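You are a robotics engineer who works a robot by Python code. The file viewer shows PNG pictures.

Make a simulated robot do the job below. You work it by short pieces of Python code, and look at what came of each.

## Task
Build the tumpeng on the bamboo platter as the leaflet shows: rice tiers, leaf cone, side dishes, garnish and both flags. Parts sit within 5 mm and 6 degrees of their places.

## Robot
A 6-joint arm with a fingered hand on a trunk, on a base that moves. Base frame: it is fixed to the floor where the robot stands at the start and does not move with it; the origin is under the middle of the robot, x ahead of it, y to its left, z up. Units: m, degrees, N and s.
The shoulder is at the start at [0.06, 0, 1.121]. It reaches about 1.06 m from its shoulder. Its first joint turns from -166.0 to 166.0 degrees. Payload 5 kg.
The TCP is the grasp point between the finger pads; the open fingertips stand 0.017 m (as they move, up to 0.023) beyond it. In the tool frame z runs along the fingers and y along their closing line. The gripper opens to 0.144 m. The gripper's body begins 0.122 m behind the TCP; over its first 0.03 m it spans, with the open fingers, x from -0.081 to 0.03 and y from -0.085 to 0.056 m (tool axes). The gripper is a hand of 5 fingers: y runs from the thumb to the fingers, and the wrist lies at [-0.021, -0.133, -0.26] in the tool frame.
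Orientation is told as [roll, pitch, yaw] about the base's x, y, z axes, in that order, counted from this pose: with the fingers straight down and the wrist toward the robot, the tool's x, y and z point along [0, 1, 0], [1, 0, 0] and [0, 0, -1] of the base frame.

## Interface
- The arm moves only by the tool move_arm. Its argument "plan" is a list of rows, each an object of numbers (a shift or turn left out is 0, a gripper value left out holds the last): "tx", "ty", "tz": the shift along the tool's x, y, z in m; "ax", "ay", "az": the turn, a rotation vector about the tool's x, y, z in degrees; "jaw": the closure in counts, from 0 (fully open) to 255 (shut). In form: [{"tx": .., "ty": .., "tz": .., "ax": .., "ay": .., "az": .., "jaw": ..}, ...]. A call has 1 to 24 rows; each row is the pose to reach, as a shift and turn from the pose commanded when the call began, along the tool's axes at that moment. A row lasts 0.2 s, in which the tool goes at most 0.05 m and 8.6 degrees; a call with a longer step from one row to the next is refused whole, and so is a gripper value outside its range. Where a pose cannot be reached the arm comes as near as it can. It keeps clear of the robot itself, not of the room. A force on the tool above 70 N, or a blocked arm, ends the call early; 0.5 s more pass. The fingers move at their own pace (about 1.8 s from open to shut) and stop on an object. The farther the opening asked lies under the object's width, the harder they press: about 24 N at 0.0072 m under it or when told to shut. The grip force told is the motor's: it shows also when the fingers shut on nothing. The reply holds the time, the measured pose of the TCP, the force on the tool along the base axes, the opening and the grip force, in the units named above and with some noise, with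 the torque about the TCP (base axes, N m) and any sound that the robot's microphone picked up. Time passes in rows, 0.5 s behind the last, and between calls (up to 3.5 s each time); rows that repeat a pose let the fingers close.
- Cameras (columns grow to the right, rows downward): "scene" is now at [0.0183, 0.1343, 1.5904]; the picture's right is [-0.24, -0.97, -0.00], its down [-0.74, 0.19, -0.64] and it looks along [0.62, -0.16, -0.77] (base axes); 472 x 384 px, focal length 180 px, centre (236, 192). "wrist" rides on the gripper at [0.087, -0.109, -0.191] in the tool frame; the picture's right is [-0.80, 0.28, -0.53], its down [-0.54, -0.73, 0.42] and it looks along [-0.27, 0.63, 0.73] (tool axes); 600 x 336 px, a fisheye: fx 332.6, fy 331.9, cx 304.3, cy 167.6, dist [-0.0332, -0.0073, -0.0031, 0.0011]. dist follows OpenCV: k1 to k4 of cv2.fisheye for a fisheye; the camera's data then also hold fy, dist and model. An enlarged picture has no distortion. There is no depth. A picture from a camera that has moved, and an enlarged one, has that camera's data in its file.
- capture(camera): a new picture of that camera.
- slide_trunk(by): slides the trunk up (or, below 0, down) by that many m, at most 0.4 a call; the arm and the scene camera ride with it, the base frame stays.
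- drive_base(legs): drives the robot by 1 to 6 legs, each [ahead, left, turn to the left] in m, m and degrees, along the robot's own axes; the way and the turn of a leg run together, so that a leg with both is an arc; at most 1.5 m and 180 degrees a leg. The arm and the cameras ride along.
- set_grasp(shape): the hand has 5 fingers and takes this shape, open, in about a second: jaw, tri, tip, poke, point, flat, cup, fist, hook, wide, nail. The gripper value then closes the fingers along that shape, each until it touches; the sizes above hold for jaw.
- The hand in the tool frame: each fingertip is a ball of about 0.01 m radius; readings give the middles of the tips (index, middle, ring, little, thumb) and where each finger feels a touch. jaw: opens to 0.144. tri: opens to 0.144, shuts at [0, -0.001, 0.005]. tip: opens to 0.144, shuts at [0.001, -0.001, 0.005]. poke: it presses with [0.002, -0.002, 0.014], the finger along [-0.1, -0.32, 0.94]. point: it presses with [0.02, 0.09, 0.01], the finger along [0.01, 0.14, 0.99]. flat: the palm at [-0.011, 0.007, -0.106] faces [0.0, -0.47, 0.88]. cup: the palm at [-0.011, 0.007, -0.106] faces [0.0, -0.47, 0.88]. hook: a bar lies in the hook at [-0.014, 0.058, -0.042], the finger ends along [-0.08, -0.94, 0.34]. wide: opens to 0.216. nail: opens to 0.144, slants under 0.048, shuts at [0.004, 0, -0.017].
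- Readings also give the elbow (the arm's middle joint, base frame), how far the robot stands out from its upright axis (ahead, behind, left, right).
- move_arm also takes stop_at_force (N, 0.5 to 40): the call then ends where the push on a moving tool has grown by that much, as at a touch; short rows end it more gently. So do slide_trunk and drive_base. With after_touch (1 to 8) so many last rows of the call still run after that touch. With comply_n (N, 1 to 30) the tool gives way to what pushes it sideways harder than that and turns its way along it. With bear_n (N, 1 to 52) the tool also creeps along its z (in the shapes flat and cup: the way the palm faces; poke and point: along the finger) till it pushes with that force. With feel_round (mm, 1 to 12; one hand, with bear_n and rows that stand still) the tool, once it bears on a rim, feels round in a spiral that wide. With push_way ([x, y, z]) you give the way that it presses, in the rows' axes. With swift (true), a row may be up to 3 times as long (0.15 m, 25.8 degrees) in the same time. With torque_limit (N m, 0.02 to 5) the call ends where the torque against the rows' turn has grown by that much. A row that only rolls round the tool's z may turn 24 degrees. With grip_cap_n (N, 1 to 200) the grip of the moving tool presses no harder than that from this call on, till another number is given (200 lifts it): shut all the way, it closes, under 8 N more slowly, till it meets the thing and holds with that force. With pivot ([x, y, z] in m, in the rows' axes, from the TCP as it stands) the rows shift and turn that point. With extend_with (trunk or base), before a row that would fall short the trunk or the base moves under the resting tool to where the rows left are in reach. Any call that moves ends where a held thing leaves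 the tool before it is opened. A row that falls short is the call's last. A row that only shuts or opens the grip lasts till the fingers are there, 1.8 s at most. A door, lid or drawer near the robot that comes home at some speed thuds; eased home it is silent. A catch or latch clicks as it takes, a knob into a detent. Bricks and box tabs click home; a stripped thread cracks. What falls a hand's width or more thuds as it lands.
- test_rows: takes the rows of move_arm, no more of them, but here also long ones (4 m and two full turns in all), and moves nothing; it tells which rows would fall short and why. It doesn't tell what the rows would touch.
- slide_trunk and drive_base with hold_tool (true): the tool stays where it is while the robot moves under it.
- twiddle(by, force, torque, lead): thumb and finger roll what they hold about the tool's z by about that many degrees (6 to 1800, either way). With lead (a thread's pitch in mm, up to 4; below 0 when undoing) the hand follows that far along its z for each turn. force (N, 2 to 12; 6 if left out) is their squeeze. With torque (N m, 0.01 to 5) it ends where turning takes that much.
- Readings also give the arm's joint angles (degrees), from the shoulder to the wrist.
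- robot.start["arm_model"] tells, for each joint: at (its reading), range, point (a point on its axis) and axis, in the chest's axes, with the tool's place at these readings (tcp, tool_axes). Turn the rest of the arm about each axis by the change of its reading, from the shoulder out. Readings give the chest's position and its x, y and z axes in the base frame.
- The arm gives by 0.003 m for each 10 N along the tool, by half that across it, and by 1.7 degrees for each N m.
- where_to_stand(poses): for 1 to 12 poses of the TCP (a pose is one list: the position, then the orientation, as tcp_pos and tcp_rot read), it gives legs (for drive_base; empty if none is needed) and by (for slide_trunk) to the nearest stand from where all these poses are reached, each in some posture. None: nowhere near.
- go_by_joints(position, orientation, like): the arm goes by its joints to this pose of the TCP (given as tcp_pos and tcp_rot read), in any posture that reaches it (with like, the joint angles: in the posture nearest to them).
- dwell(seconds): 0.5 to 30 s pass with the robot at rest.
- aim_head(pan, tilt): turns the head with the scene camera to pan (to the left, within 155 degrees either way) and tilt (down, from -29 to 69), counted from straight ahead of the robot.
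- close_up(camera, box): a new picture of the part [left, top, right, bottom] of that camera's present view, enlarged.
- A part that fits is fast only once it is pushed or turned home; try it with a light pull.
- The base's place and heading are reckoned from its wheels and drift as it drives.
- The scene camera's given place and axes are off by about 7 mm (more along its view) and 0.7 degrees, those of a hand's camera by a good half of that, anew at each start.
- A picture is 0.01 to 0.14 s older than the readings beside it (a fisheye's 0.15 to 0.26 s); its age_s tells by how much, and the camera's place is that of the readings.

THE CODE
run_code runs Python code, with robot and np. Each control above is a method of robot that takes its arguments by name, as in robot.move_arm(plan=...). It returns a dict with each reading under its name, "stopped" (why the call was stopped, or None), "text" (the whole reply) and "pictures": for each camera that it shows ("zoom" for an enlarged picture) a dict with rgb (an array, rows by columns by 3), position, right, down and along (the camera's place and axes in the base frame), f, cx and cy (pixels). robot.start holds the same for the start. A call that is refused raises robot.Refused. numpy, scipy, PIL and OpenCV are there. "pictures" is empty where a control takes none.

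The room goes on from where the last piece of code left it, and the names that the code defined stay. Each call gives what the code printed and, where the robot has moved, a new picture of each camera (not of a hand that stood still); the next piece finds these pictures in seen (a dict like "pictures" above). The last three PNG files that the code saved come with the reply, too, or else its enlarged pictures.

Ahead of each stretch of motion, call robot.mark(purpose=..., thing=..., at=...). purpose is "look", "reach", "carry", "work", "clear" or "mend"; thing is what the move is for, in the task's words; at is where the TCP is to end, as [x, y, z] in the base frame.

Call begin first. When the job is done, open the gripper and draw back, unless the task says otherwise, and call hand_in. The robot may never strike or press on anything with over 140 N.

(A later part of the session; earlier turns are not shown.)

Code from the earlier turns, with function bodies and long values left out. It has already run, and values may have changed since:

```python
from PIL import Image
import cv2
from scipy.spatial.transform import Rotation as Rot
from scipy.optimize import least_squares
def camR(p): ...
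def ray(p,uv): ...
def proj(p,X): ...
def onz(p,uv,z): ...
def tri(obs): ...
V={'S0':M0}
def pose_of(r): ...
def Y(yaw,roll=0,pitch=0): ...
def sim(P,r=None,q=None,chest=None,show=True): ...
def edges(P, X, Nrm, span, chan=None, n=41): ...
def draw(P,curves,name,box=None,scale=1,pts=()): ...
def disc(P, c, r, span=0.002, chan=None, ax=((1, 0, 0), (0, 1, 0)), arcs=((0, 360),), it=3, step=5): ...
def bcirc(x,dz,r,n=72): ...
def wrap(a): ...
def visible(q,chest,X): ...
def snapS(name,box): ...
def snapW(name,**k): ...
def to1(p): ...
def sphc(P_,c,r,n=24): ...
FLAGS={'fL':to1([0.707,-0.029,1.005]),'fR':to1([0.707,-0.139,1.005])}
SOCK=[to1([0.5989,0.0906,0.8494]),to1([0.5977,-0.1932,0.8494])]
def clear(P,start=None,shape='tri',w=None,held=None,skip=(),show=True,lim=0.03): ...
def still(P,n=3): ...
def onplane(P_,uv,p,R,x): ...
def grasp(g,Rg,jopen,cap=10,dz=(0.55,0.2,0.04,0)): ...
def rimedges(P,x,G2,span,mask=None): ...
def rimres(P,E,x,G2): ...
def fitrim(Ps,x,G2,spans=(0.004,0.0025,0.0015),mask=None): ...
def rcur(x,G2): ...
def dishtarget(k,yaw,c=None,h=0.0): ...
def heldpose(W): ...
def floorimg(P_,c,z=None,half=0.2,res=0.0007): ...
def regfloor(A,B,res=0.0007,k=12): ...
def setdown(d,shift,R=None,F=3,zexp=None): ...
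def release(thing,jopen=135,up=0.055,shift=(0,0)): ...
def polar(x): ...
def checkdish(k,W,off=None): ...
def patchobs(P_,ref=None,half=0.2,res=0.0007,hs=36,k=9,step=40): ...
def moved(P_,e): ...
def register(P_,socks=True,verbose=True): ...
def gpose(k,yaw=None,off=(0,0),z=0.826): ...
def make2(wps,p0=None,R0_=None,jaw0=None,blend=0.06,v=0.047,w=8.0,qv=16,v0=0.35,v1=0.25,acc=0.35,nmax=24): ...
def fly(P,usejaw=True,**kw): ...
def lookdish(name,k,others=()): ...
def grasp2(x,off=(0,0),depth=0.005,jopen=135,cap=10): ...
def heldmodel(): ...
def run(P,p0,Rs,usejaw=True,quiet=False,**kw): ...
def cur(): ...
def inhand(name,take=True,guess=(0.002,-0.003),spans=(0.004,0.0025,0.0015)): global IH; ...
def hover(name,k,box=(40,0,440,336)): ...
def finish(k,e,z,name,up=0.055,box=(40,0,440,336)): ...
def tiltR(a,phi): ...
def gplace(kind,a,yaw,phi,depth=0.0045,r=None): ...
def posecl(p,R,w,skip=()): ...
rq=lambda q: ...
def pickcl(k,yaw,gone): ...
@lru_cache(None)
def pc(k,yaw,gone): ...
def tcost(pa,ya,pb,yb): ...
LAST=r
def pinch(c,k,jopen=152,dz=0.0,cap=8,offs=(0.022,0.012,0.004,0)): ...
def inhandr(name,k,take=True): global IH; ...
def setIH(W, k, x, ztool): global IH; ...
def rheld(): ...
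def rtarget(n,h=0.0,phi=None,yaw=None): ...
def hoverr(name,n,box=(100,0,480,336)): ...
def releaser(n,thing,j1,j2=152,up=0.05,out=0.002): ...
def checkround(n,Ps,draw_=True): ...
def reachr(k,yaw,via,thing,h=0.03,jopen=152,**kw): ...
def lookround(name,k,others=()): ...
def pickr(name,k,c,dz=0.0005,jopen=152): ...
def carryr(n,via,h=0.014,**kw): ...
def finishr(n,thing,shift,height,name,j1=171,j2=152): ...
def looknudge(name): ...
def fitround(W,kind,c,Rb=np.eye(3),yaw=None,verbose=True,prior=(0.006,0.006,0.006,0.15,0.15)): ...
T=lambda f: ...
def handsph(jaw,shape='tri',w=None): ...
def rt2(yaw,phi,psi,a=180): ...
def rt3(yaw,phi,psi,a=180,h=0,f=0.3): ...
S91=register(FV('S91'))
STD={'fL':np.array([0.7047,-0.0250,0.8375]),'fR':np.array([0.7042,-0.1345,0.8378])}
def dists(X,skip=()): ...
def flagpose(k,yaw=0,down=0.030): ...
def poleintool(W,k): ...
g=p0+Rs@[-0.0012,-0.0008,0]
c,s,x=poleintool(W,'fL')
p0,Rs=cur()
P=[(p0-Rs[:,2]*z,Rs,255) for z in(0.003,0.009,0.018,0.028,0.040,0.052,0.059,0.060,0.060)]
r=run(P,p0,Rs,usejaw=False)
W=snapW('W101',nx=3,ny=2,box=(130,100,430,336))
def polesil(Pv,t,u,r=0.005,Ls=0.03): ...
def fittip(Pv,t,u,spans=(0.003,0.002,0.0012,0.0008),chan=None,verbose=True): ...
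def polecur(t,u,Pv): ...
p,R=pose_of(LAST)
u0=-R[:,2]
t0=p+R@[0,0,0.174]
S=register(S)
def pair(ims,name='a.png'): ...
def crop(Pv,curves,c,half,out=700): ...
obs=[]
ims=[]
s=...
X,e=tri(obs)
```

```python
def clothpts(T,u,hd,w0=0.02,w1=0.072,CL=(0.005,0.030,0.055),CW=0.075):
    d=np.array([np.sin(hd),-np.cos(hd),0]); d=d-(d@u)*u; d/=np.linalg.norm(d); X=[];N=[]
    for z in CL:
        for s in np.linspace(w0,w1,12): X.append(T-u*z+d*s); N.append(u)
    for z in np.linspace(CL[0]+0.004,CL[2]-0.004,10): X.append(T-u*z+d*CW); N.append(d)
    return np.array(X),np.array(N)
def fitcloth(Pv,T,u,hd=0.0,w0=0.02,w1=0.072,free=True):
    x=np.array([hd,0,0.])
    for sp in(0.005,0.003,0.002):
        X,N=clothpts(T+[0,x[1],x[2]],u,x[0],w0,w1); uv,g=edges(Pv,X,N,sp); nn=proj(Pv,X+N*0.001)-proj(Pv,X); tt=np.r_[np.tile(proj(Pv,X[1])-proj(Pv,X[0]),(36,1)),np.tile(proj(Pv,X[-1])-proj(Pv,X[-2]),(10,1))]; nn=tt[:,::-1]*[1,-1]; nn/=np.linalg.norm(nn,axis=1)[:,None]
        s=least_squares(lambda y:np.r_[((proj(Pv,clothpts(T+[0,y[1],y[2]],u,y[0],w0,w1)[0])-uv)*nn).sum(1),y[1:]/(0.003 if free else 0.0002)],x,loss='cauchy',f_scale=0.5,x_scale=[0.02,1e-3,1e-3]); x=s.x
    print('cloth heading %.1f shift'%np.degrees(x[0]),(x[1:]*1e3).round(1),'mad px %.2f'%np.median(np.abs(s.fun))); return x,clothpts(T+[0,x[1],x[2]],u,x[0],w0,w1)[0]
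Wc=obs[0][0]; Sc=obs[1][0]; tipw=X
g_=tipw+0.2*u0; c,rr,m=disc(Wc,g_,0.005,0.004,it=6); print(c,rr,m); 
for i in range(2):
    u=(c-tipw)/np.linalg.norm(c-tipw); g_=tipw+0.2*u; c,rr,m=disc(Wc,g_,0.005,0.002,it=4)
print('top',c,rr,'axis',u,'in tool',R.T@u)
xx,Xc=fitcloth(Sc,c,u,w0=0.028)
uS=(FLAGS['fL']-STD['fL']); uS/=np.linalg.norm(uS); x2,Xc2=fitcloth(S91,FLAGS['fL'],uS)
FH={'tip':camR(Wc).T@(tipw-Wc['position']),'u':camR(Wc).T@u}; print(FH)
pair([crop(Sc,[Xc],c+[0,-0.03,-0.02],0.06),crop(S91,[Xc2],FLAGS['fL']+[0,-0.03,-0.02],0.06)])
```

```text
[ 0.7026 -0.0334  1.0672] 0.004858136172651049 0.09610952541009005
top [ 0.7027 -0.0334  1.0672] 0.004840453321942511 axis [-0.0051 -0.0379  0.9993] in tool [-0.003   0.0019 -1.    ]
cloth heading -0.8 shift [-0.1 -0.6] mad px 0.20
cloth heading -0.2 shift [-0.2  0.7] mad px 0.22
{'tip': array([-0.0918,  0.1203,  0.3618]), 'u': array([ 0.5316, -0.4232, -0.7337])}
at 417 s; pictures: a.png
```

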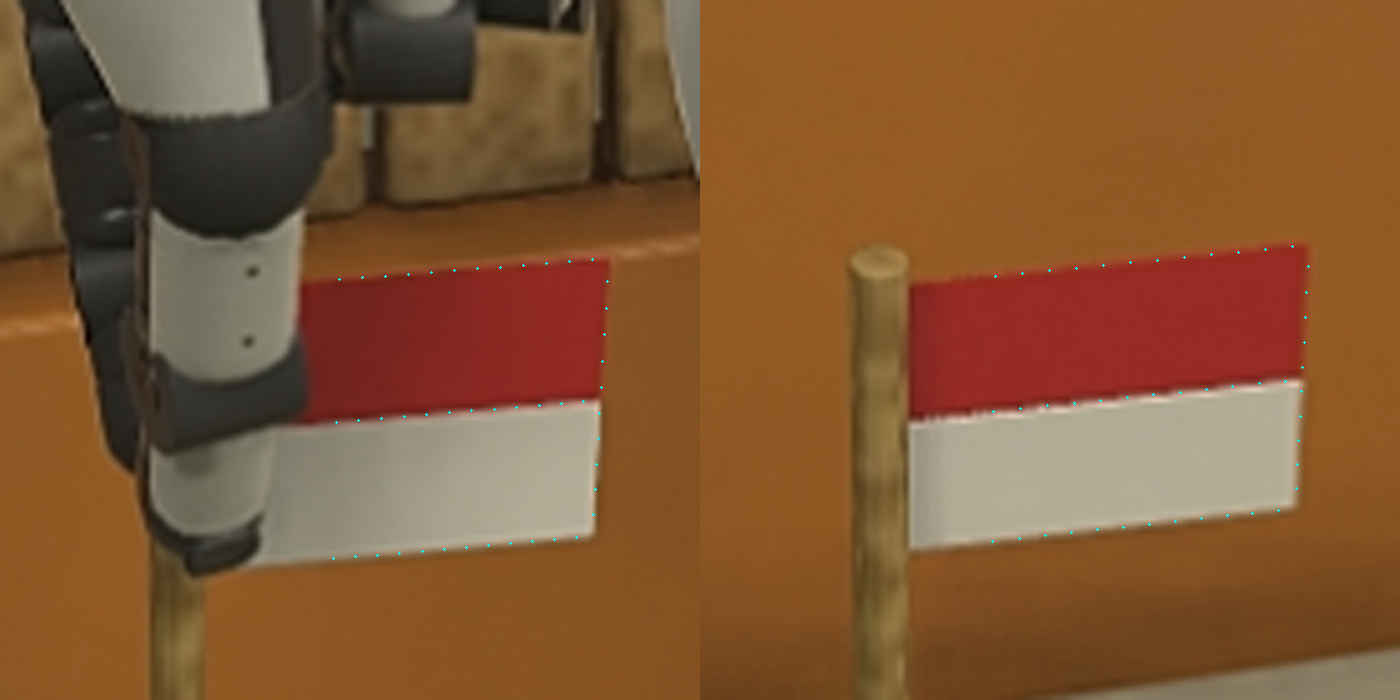

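```python
p0,Rs=cur(); Rt=Y(0.3); TIP=np.array([0.0003,-0.0003,0.174]); tg=SOCK[0]+[0,0,0.008]-Rt@TIP
del FLAGS['fL']
P=make2([((p0+tg)/2+[0,0,0.022],Rt),(tg+[0,0,0.014],Rt),(tg,Rt)],blend=0.03,v=0.035); sim(P); held=np.array([[0,0,z,0.005] for z in np.linspace(-0.026,0.169,20)]+[[-x_,0,z,0.002] for x_ in(0.04,0.075) for z in(-0.02,0.03)]); clear(P,shape='tip',w=0.008,held=held,lim=0.05)
r=fly(P,usejaw=False)
def aimflag(name,i,wbox=(150,190,330,336)):
    s0=SOCK[i]; W=snapW('W'+name,nx=2,ny=2,box=wbox); Sx=robot.capture(camera='scene')['pictures']['scene']; uv=proj(Sx,s0)[0]; S=snapS('S'+name,(int(uv[0])-30,int(uv[1])-55,int(uv[0])+40,int(uv[1])+15))
    t0=W['position']+camR(W)@FH['tip']; u0=camR(W)@FH['u']; return W,S,t0,u0
W,S,t0,u0=aimflag('102',0); print(t0-SOCK[0],u0)
pair([crop(Pv,[polecur(t0,u0,Pv),bcirc(np.r_[SOCK[0],0,0],0,0.0055,30)],SOCK[0]+[0,0,0.005],0.03) for Pv in(W,S)])
```

```text
rows 8 min [ -7.  23.   0.  41. -19.  49. -24.] max [  5.  46.   0.  78. -12.  66.  -4.] step [2. 5. 0. 7. 2. 3. 4.] end [ -7.  23.   0.  78. -18.  49.  -4.] OK
clear: {'fR': (26, 0, [-0.075, 0.0, 0.03]), 'sock0': (8, 7, [0.0, 0.0, 0.169]), 'rim': (32, 7, [0.0, 0.0, 0.169]), 'red': (48, 7, [0.0, 0.0, 0.169]), 'eBL': (50, 7, [0.0, 0.0, 0.169])}
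stopped: None | t=419.8 tcp_pos=[0.5937, 0.0897, 1.0332] tcp_rot=[0.0, 0.1, 0.4] force=[0.4, -0.2, -0.4] wrist_torque=[0.02, 0.01, 0.01] width=0.0037 grasp_force=4.5 joint angles=[-6.8, 22.8, 0.0, 77.7, -18.7, 49.8, -3.9] chest position=[-0.1785, 0.0, 1.0207]
  > touch: [[0.0009, 0.0031, 0.0062], -, -, -, [0.0019, -0.007, 0.0053]]
[-0.0019  0.0021  0.0105] [ 0.005  -0.0023  1.    ]
at 420 s; pictures: scene, wrist, a.png
```

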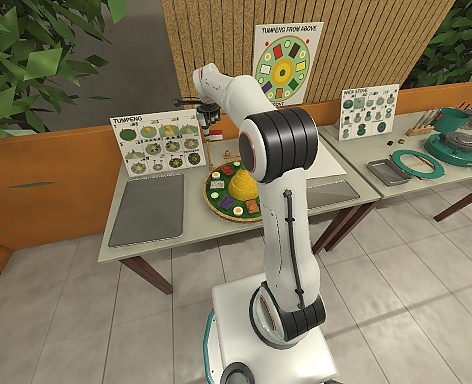

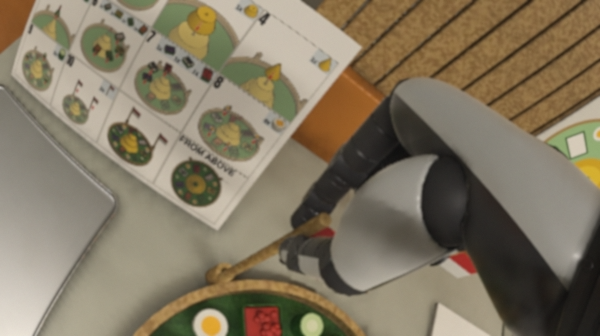

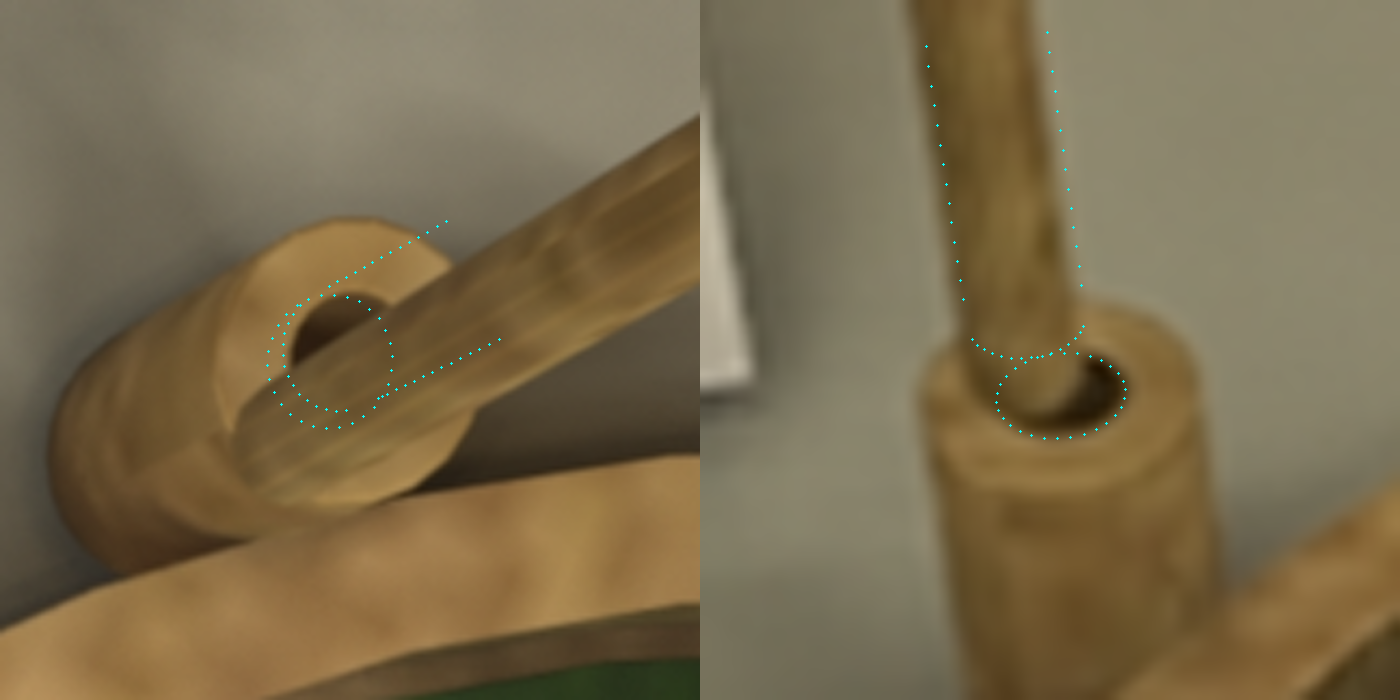

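```python
def measflag(W,S,i,t0,u0,guess=(0,0,0),sp=(0.004,0.003,0.002,0.0012,0.0008),hole=True):
    s0=SOCK[i]; obs=[]; ims=[]; out=[]
    for Pv in(W,S):
        if Pv is None: continue
        t,u=fittip(Pv,t0+np.array(guess),u0,spans=sp)
        # the socket's rim and hole where the pole does not hide them
        s=s0.copy()
        for span in(0.003,0.0015,0.001,0.001):
            a=np.radians(np.arange(0,360,5)); N=np.c_[np.cos(a),np.sin(a),0*a]; X=[];NN=[];rad=[]
            for rr in(0.0055,0.012):
                Xi=s+N*rr; d=Xi-Pv['position']; d/=np.linalg.norm(d,axis=1)[:,None]
                ax=t+np.outer(np.linspace(0,0.06,61),u)-Pv['position']; dist=np.linalg.norm(ax[None]-(d@ax.T)[...,None]*d[:,None],axis=2).min(1)
                ok=dist>0.0062
                if rr>0.01: ok&=(N@(Pv['position']-s))<0.3*np.linalg.norm((Pv['position']-s)[:2])
                X+=list(Xi[ok]);NN+=list(N[ok]);rad+=[rr]*ok.sum()
            X=np.array(X);NN=np.array(NN);rad=np.array(rad); uv,g=edges(Pv,X,NN,span); Y_=onz(Pv,uv,s0[2])
            f=least_squares(lambda y:np.r_[np.linalg.norm(Y_[:,:2]-y[:2],axis=1)-rad-y[2]*(rad>0.01),y[2]*0.5],[*s[:2],0],loss='cauchy',f_scale=0.00015,x_scale=1e-3); s[:2]=f.x[:2]
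        print('  socket',((s-s0)*1e3).round(1),'n',(rad<0.01).sum(),(rad>0.01).sum(),'dr %.2f mad %.2f'%(f.x[2]*1e3,np.median(np.abs(f.fun))*1e3))
        ims.append(crop(Pv,[polecur(t,u,Pv),X],s+[0,0,0.005],0.025)); Q=moved({k:v for k,v in Pv.items() if k!='blur'},np.r_[s0-s,0,0,0]); obs.append((Q,proj(Pv,t)[0])); out.append(u)
    pair(ims); Q,uv=obs[0]; d=ray(Q,uv)[0]; rng=np.linalg.norm(FH['tip']); Xr=Q['position']+d*rng; print('tip - socket (wrist, fixed range)',((Xr-s0)*1e3).round(2),'slope',(d[:2]/d[2]).round(3))
    if len(obs)>1: X,e=tri(obs); print('tip - socket (both)',((X-s0)*1e3).round(2),e,'range change %.1f'%((np.linalg.norm(X-Q['position'])-rng)*1e3))
    else: X=Xr
    c,rr,m=disc(Q,Xr+0.2*u0,0.005,0.004,it=6); u=(c-Xr)/np.linalg.norm(c-Xr); print('axis',u.round(4),'top r %.4f'%rr,'tip in cam',(camR(Q).T@(Xr-Q['position'])*1e3).round(2))
    return Xr-s0,X-s0,u,Q
o1=measflag(W,S,0,t0,u0,guess=(-0.007,0.001,0))
W,S,t0,u0=aimflag('103',0,wbox=(150,170,370,336))
o2=measflag(W,S,0,t0,u0,guess=(-0.007,0.001,0))
```

```text
wrist tip fit: dr -0.44 mad 0.47
  socket [ 0.9 -1.8  0. ] n 26 27 dr -0.41 mad 0.09
scene tip fit: dr -0.22 mad 0.23
  socket [0.7 0.1 0. ] n 25 29 dr -0.08 mad 0.13
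tip - socket (wrist, fixed range) [-8.7   1.51  9.27] slope [-0.288  0.242]
tip - socket (both) [-9.07  2.47  9.8 ] [np.float64(0.8), np.float64(0.8)] range change -0.8
axis [-0.0012 -0.0063  1.    ] top r 0.0036 tip in cam [-92.3  126.35 359.62]
wrist tip fit: dr 0.73 mad 0.14
  socket [ 0.9 -1.7  0. ] n 27 26 dr -0.36 mad 0.12
scene tip fit: dr 0.07 mad 0.23
  socket [0.6 0.1 0. ] n 18 30 dr -0.03 mad 0.17
tip - socket (wrist, fixed range) [-9.18  1.56  9.09] slope [-0.286  0.241]
tip - socket (both) [-9.05  2.02  7.97] [np.float64(0.7), np.float64(0.7)] range change 1.0
axis [ 0.0079 -0.0173  0.9998] top r 0.0044 tip in cam [-92.64 126.73 359.4 ]
at 420 s; pictures: a.png
```

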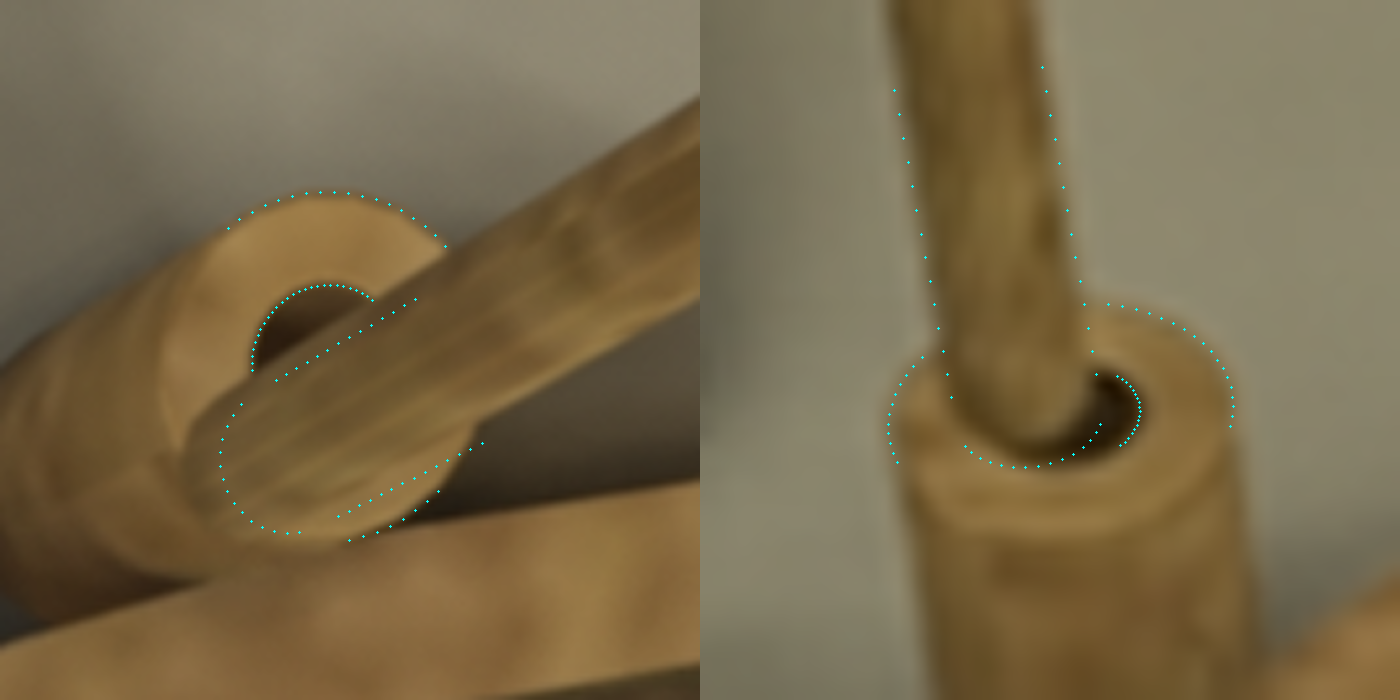

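```python
def rew(Pv,box=(-0.36,-0.02,0.14,0.42),F=2000):
    xs=(np.arange(int((box[2]-box[0])*F))+.5)/F+box[0]; ys=(np.arange(int((box[3]-box[1])*F))+.5)/F+box[1]
    mx,my=np.meshgrid(xs*Pv['f']+Pv['cx']-.5,ys*Pv['f']+Pv['cy']-.5); return cv2.remap(Pv['rgb'],mx.astype(np.float32),my.astype(np.float32),cv2.INTER_CUBIC)
a_=rew(V['W101'],box=(-0.33,0.08,0.12,0.40)); b_=rew(V['W103'],box=(-0.33,0.08,0.12,0.40))
Image.fromarray(np.vstack([np.hstack([a_,b_]),np.hstack([(a_//2+b_//2),np.clip(128+2*(a_.astype(int)-b_),0,255).astype(np.uint8)])])).save('a.png')
```

```text
at 420 s; pictures: a.png
```

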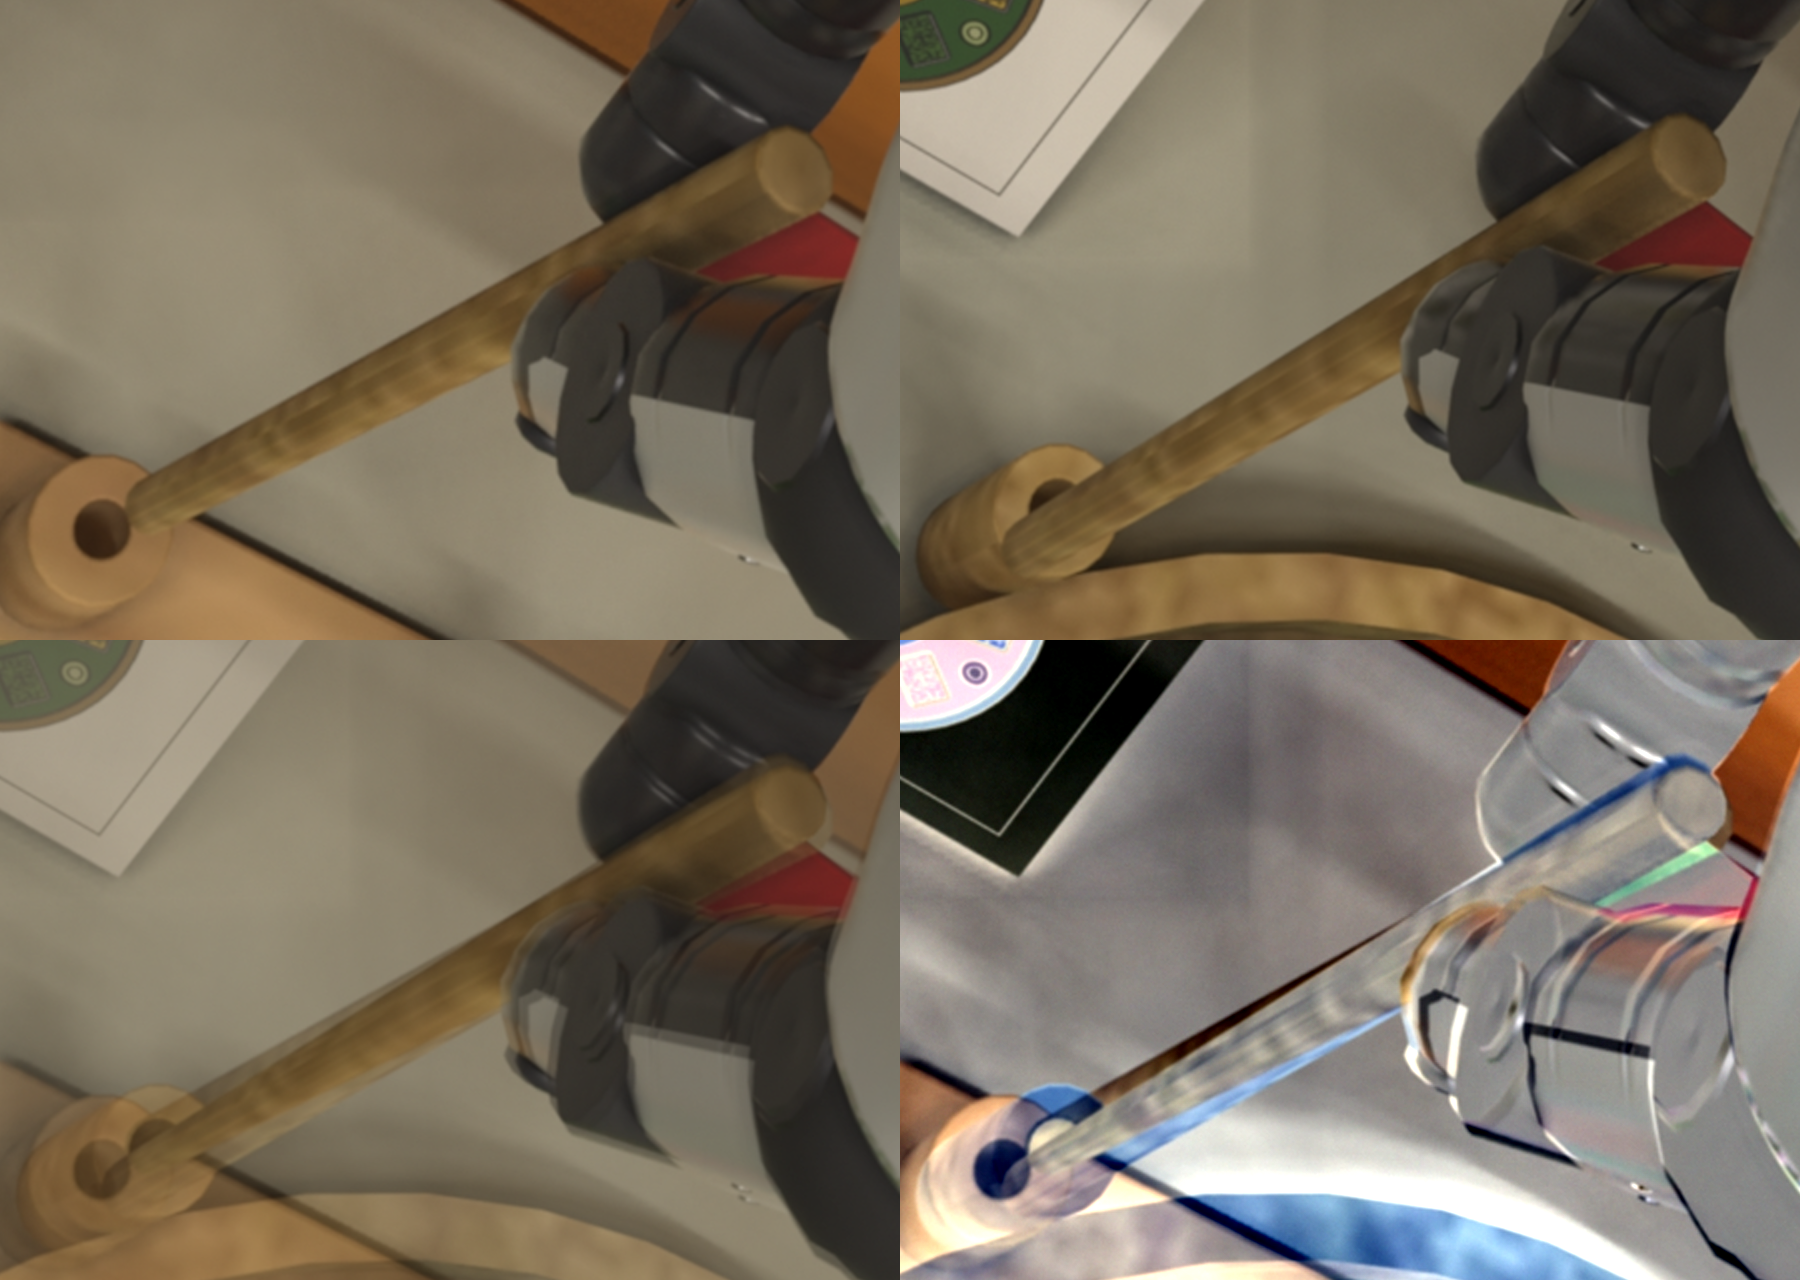

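```python
print(LAST['fingertips'], LAST['text'][-400:])
def polefit(Pv,T,t,spans=(0.003,0.002,0.0012,0.0008),tipw=1.0,top=True,srange=(0.01,0.135),verbose=True):
    # T top, t tip: each moves across its own view ray
    T=T.copy(); t=t.copy(); C=Pv['position']; r=0.005
    def basis(x): v=(x-C)/np.linalg.norm(x-C); a=np.cross(v,[0,0,1.]); a/=np.linalg.norm(a); return np.array([a,np.cross(v,a)])
    def model(T,t):
        u=(T-t)/np.linalg.norm(T-t); X=[];N=[];w=[]
        for s in np.linspace(*srange,30):
            c=t+u*s; v=(c-C)/np.linalg.norm(c-C); n=np.cross(u,v); n/=np.linalg.norm(n)
            for sg in(1,-1): X.append(c+sg*r*n); N.append(sg*n); w.append(1)
        Xs,Ns,n,dn=polesil(Pv,t,u); X+=list(Xs[28:]); N+=list(Ns[28:]); w+=[tipw]*15
        if top:
            m=np.cross(n,u); v=(T-C)/np.linalg.norm(T-C); m*=np.sign(m@v)
            for a in np.radians(np.linspace(-80,80,15)): X.append(T+r*(np.cos(a)*m+np.sin(a)*n)); q=-np.cos(a)*dn+np.sin(a)*n*abs(u@v); N.append(q/np.linalg.norm(q)); w.append(1)
        return np.array(X),np.array(N),np.array(w)
    for sp in spans:
        X,N,w=model(T,t); uv,g=edges(Pv,X,N,sp); u0_=proj(Pv,X); nn=proj(Pv,X+N*0.001)-u0_; sc=np.linalg.norm(nn,axis=1); nn/=sc[:,None]; BT,Bt=basis(T),basis(t)
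        f=least_squares(lambda y:np.r_[w*((proj(Pv,model(T+y[:2]@BT,t+y[2:]@Bt)[0])-uv)*nn).sum(1)/sc,y*10],np.zeros(4),loss='cauchy',f_scale=0.15,x_scale=1e-3); T=T+f.x[:2]@BT; t=t+f.x[2:]@Bt
    if verbose: print(Pv['cam'],'pole mad sides %.2f tip %.2f'%(np.median(np.abs(f.fun[:60])),np.median(np.abs(f.fun[60:75]))))
    return T,t,model(T,t)[0]
Rc=camR(W); C=W['position']
def fromcrop(x,y,box=(-0.33,0.08),F=2000): d=Rc@[x/F+box[0],y/F+box[1],1]; return d/np.linalg.norm(d)
rT=np.linalg.norm(FH['tip']+0.2*FH['u']); Tg=C+fromcrop(790,160)*rT; tg_=C+fromcrop(128,545)*np.linalg.norm(FH['tip'])
T,t,Xm=polefit(W,Tg,tg_,spans=(0.002,0.0012,0.0008))
# tip range from the pole's length
def fixlen(T,t,C): d=(t-C)/np.linalg.norm(t-C); b=d@(T-C); return C+d*(b+np.sqrt(b*b-((T-C)@(T-C)-0.04)))
t=fixlen(T,t,C); u=(T-t)/0.2; print('axis',u,np.degrees(np.arccos(u[2])),'tip-sock',(t-SOCK[0]-[0.0009,-0.0017,0])*1e3)
xx,Xc=fitcloth(S,T+[-0.0003,0.0018,0],u,hd=-0.1,w0=0.02,w1=0.055)
pair([crop(W,[Xm],t,0.02),crop(W,[Xm],T,0.02),crop(S,[Xc],T+[0,-0.03,-0.02],0.05)])
```

```text
[[0.0018, 0.0107, 0.0065], [-0.0111, -0.0042, -0.0808], [-0.0359, -0.0073, -0.0908], [-0.0517, -0.008, -0.0997], [0.0007, -0.0156, 0.0032]]  77.7, -18.7, 49.8, -3.9]
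elbow: [0.0535, 0.0198, 1.3302]
joints allow a turn about the tool's z of: [80.0, -80.0]
trunk travel left (down, up): [-0.429, 0.161]
robot x, y, heading: [-0.1784, -0.0034, 0.1]
stands out: [0.835, 0.319, 0.319, 0.319]
chest position: [-0.1785, 0.0, 1.0207]
chest axes: [[1.0, -0.0008, -0.0014], [0.0008, 1.0, -0.0006], [0.0014, 0.0006, 1.0]]
head pan, tilt: [-14.0, 50.2]
wrist pole mad sides 0.06 tip 0.16
axis [0.052  0.0016 0.9986] 2.980779360390402 tip-sock [-11.1414   4.2844  10.7527]
cloth heading -6.9 shift [-1.6 -0.1] mad px 0.20
at 420 s; pictures: none, as the robot has not moved
```

```python
FH={'tip':camR(W).T@(t-W['position']),'u':camR(W).T@u}
def tipmove(dt,rv=(0,0,0),n=3,hold=1,**kw):
    # shift the pole's tip by dt and turn about it by rv (degrees, base axes); rows are relative to the commanded pose
    p0,Rs=cur(); Wc=robot.capture(camera='wrist')['pictures']['wrist']; Wc['cam']='wrist'
    lever=W['position']+camR(W)@FH['tip']+0.174*(camR(W)@FH['u']); lever=lever-(W['position']+camR(W)@FH['tip'])
    P=[]
    for f in list(0.5-0.5*np.cos(np.pi*np.arange(1,n+1)/n))+[1]*hold:
        Rr=Rot.from_rotvec(np.radians(rv)*f).as_matrix(); P.append((p0+np.array(dt)*f+Rr@lever-lever,Rr@Rs,255))
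    return run(P,p0,Rs,usejaw=False,**kw)
def lookflag(name,i,scene=True,tipw=1.0,guess=None):
    global W,S,FH
    s0=SOCK[i]; W=snapW('W'+name,nx=2,ny=2,box=(170,180,370,320)); Sx=robot.capture(camera='scene')['pictures']['scene']; uv=proj(Sx,s0)[0]; S=snapS('S'+name,(int(uv[0])-30,int(uv[1])-55,int(uv[0])+40,int(uv[1])+15))
    return fitflag(i,scene,tipw,guess)
def sockfit(Pv,s0,t,u):
    s=s0.copy()
    for span in(0.003,0.0015,0.001,0.001):
        a=np.radians(np.arange(0,360,5)); N=np.c_[np.cos(a),np.sin(a),0*a]; X=[];NN=[];rad=[]
        for rr in(0.0055,0.0117):
            Xi=s+N*rr; d=Xi-Pv['position']; d/=np.linalg.norm(d,axis=1)[:,None]
            ax=t+np.outer(np.linspace(0,0.06,61),u)-Pv['position']; dist=np.linalg.norm(ax[None]-(d@ax.T)[...,None]*d[:,None],axis=2).min(1); ok=dist>0.0060
            if rr>0.01: ok&=(N@(Pv['position']-s))<0.3*np.linalg.norm((Pv['position']-s)[:2])
            X+=list(Xi[ok]);NN+=list(N[ok]);rad+=[rr]*ok.sum()
        X=np.array(X);NN=np.array(NN);rad=np.array(rad); uv,g=edges(Pv,X,NN,span); Y_=onz(Pv,uv,s0[2])
        f=least_squares(lambda y:np.r_[np.linalg.norm(Y_[:,:2]-y[:2],axis=1)-rad-y[2]*(rad>0.01),y[2]*1.0],[*s[:2],0],loss='cauchy',f_scale=0.00015,x_scale=1e-3); s[:2]=f.x[:2]
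    print('  socket',((s-s0)*1e3).round(1),'n',(rad<0.01).sum(),(rad>0.01).sum(),'dr %.2f mad %.2f'%(f.x[2]*1e3,np.median(np.abs(f.fun))*1e3)); return s,X
def fitflag(i,scene=True,tipw=1.0,guess=None):
    global FH
    s0=SOCK[i]; C=W['position']; t=C+camR(W)@FH['tip']; T=t+0.2*camR(W)@FH['u']
    if guess is not None: t=t+guess
    T,t,_=polefit(W,T,t,spans=(0.005,0.003,0.002),tipw=0.01,verbose=False); T,t,Xm=polefit(W,T,t,spans=(0.002,0.0012,0.0008),tipw=tipw); t=fixlen(T,t,C); u=(T-t)/0.2
    nw=camR(W).T@(t-C); print('tip moved in hand',((nw-FH['tip'])*1e3).round(2)); FH={'tip':nw,'u':camR(W).T@u}
    s,Xs=sockfit(W,s0,t,u); d=(t-C)/(t-C)[2]; print('tip-socket (wrist) mm',((t-s)*1e3).round(2),'slope',d[:2].round(3),'axis',u.round(4)); ims=[crop(W,[Xm,Xs],s+[0,0,0.003],0.02,640),crop(W,[],s+[0,0,0.003],0.02,640)]
    out=t-s
    if scene:
        ts=t-s+s0; _,t2,X2=polefit(S,ts+0.2*u,ts,spans=(0.003,0.002,0.0012),top=False,srange=(0.005,0.11),tipw=0.3); s2,Xs2=sockfit(S,s0,t2,u); ims.append(crop(S,[X2,Xs2],s2+[0,0,0.003],0.02,640))
        lt=lambda P_:{k:v for k,v in P_.items() if k not in('rgb','blur')}
        X,e=tri([(moved(lt(W),np.r_[s0-s,0,0,0]),proj(W,t)[0]),(moved(lt(S),np.r_[s0-s2,0,0,0]),proj(S,t2)[0])]); print('tip-socket (both)',((X-s0)*1e3).round(2),e)
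        try: fitcloth(S,T-s+s2,u,hd=-0.03,w0=0.02,w1=0.055)
        except Exception as e: print('cloth?',e)
    pair(ims); return out,u
robot.mark(purpose='work',thing='flag',at=[float(SOCK[0][0]),float(SOCK[0][1]),0.99])
r=tipmove([0.0111,-0.0043,-0.0055],rv=(0.1,-2.9,5.0),n=4); print([r['fingertips'][i] for i in(0,4)])
o,u=lookflag('104',0)
```

```text
stopped: None | t=420.9 tcp_pos=[0.5975, 0.0858, 1.0284] tcp_rot=[0.0, -3.1, 4.8] force=[-0.4, -0.2, -0.5] wrist_torque=[0.01, 0.0, 0.03] width=0.0043 grasp_force=4.8 joint angles=[-5.3, 21.2, 0.0, 81.7, -11.5, 43.0, -10.7] chest position=[-0.1785, 0.0, 1.0207]
  > touch: [[0.0007, 0.004, 0.0061], -, -, -, [0.0023, -0.0063, 0.0045]]
[[0.0018, 0.0107, 0.0065], [0.0007, -0.0156, 0.0032]]
wrist pole mad sides 0.06 tip 0.09
tip moved in hand [-0.82  1.97 -2.52]
  socket [ 2.4 -0.4  0. ] n 29 28 dr 0.28 mad 0.06
tip-socket (wrist) mm [-4.27 -1.46  6.37] slope [-0.349  0.211] axis [0.0185 0.0021 0.9998]
scene pole mad sides 0.15 tip 0.12
  socket [0.4 0.1 0. ] n 12 30 dr 0.25 mad 0.15
tip-socket (both) [-2.98 -1.68  2.23] [np.float64(0.6), np.float64(0.6)]
cloth heading -1.8 shift [-0.3  0.4] mad px 0.18
at 421 s; pictures: scene, wrist, a.png
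```

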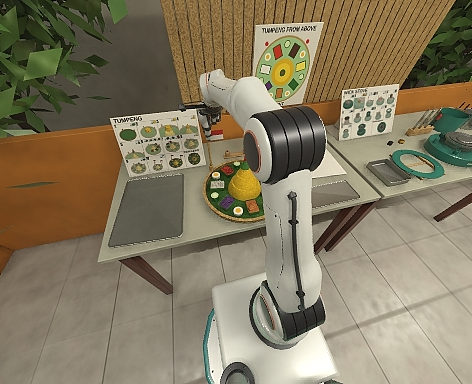

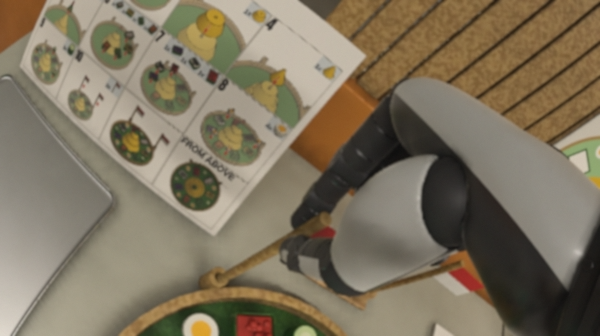

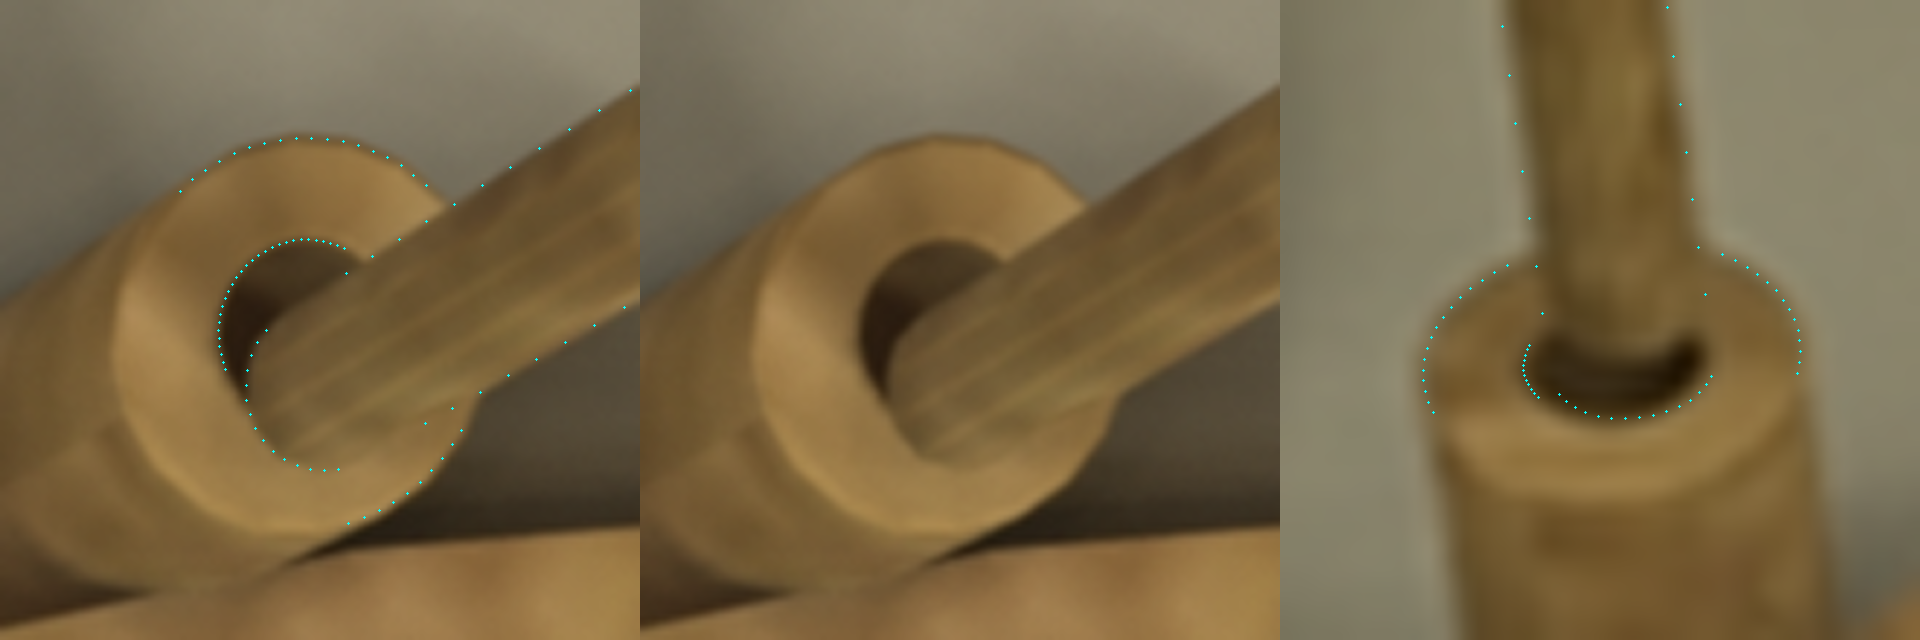

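```python
r=robot.dwell(seconds=3); print(r['text'][:300]); print([r['fingertips'][i] for i in(0,4)]); LAST=r
o,u=lookflag('105',0)
```

```text
t: 423.9
tcp_pos: [0.5973, 0.0858, 1.0282]
tcp_rot: [0.0, -2.9, 5.3]
force: [-0.3, 0.7, 0.0]
mean force: [-0.05, 0.04, -0.06]
wrist_torque: [0.03, 0.02, 0.01]
width: 0.0057
grasp_force: 5.3
shape: tip
fingertips: [[0.0018, 0.0107, 0.0065], [-0.0111, -0.0042, -0.0808], [-0.0359, -0.0073, -0.0908], [-
[[0.0018, 0.0107, 0.0065], [0.0, -0.0166, 0.0037]]
wrist pole mad sides 0.04 tip 0.09
tip moved in hand [ 0.18  4.5  -3.72]
  socket [ 2.6 -0.4  0. ] n 43 22 dr 0.28 mad 0.06
tip-socket (wrist) mm [-9.12 -3.7   6.76] slope [-0.333  0.215] axis [0.0507 0.0131 0.9986]
scene pole mad sides 0.16 tip 0.17
  socket [ 0.6 -0.1  0. ] n 27 29 dr 0.30 mad 0.22
tip-socket (both) [-9.03 -3.44  6.24] [np.float64(0.4), np.float64(0.4)]
cloth heading 1.0 shift [-0.  -0.1] mad px 0.26
at 424 s; pictures: scene, wrist, a.png
```

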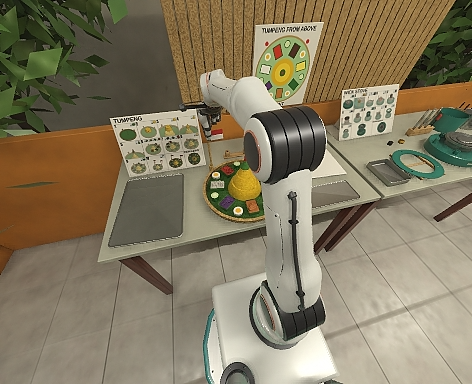

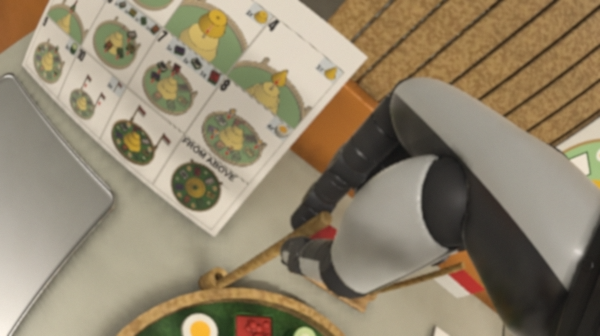

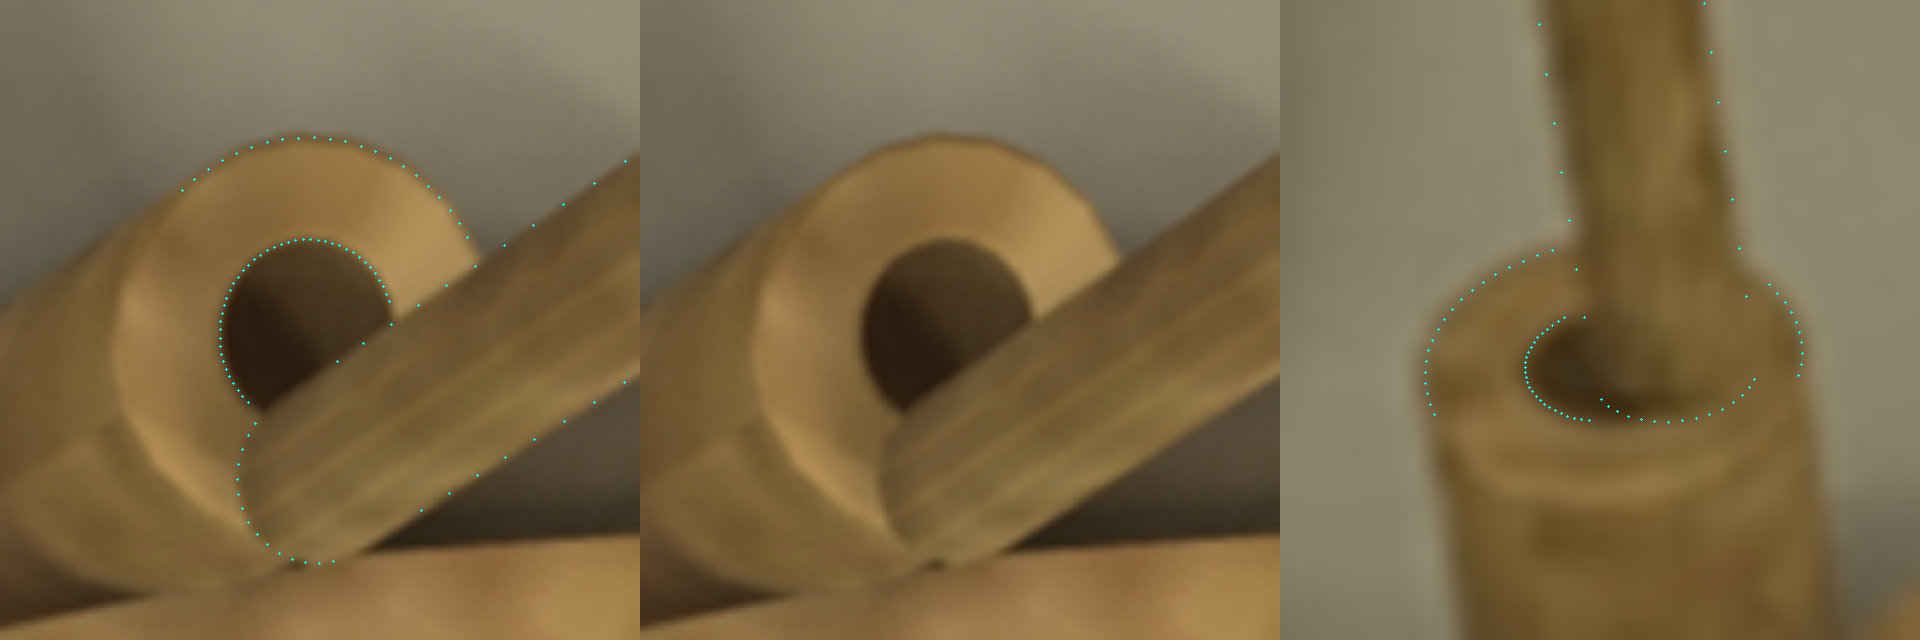

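```python
r=tipmove([0.0094,0.0037,-0.0035],rv=(0.75,-2.9,0),n=4); print([r['fingertips'][i] for i in(0,4)])
o,u=lookflag('106',0)
```

```text
stopped: None | t=425.0 tcp_pos=[0.598, 0.0871, 1.0242] tcp_rot=[0.4, -5.7, 5.4] force=[-0.1, 0.2, 0.5] wrist_torque=[-0.01, 0.01, 0.0] width=0.0057 grasp_force=5.1 joint angles=[-5.1, 19.7, 0.0, 85.4, -8.6, 37.3, -10.4] chest position=[-0.1786, 0.0, 1.0207]
  > touch: [[0.001, 0.0033, 0.0047], -, -, -, [0.0013, -0.0065, 0.0052]]
[[0.0018, 0.0107, 0.0065], [0.0, -0.0166, 0.0037]]
wrist pole mad sides 0.06 tip 0.13
tip moved in hand [-0.91  0.06 -0.86]
  socket [3.4 0.7 0. ] n 12 30 dr 0.23 mad 0.06
tip-socket (wrist) mm [-1.95 -0.2   1.84] slope [-0.387  0.203] axis [ 0.0054 -0.0034  1.    ]
scene pole mad sides 0.23 tip 0.02
  socket [0.8 0.  0. ] n 0 31 dr 0.16 mad 0.16
tip-socket (both) [-1.49 -0.17  0.44] [np.float64(0.3), np.float64(0.3)]
cloth heading 2.2 shift [0.5 1.3] mad px 0.22
at 425 s; pictures: scene, wrist, a.png
```

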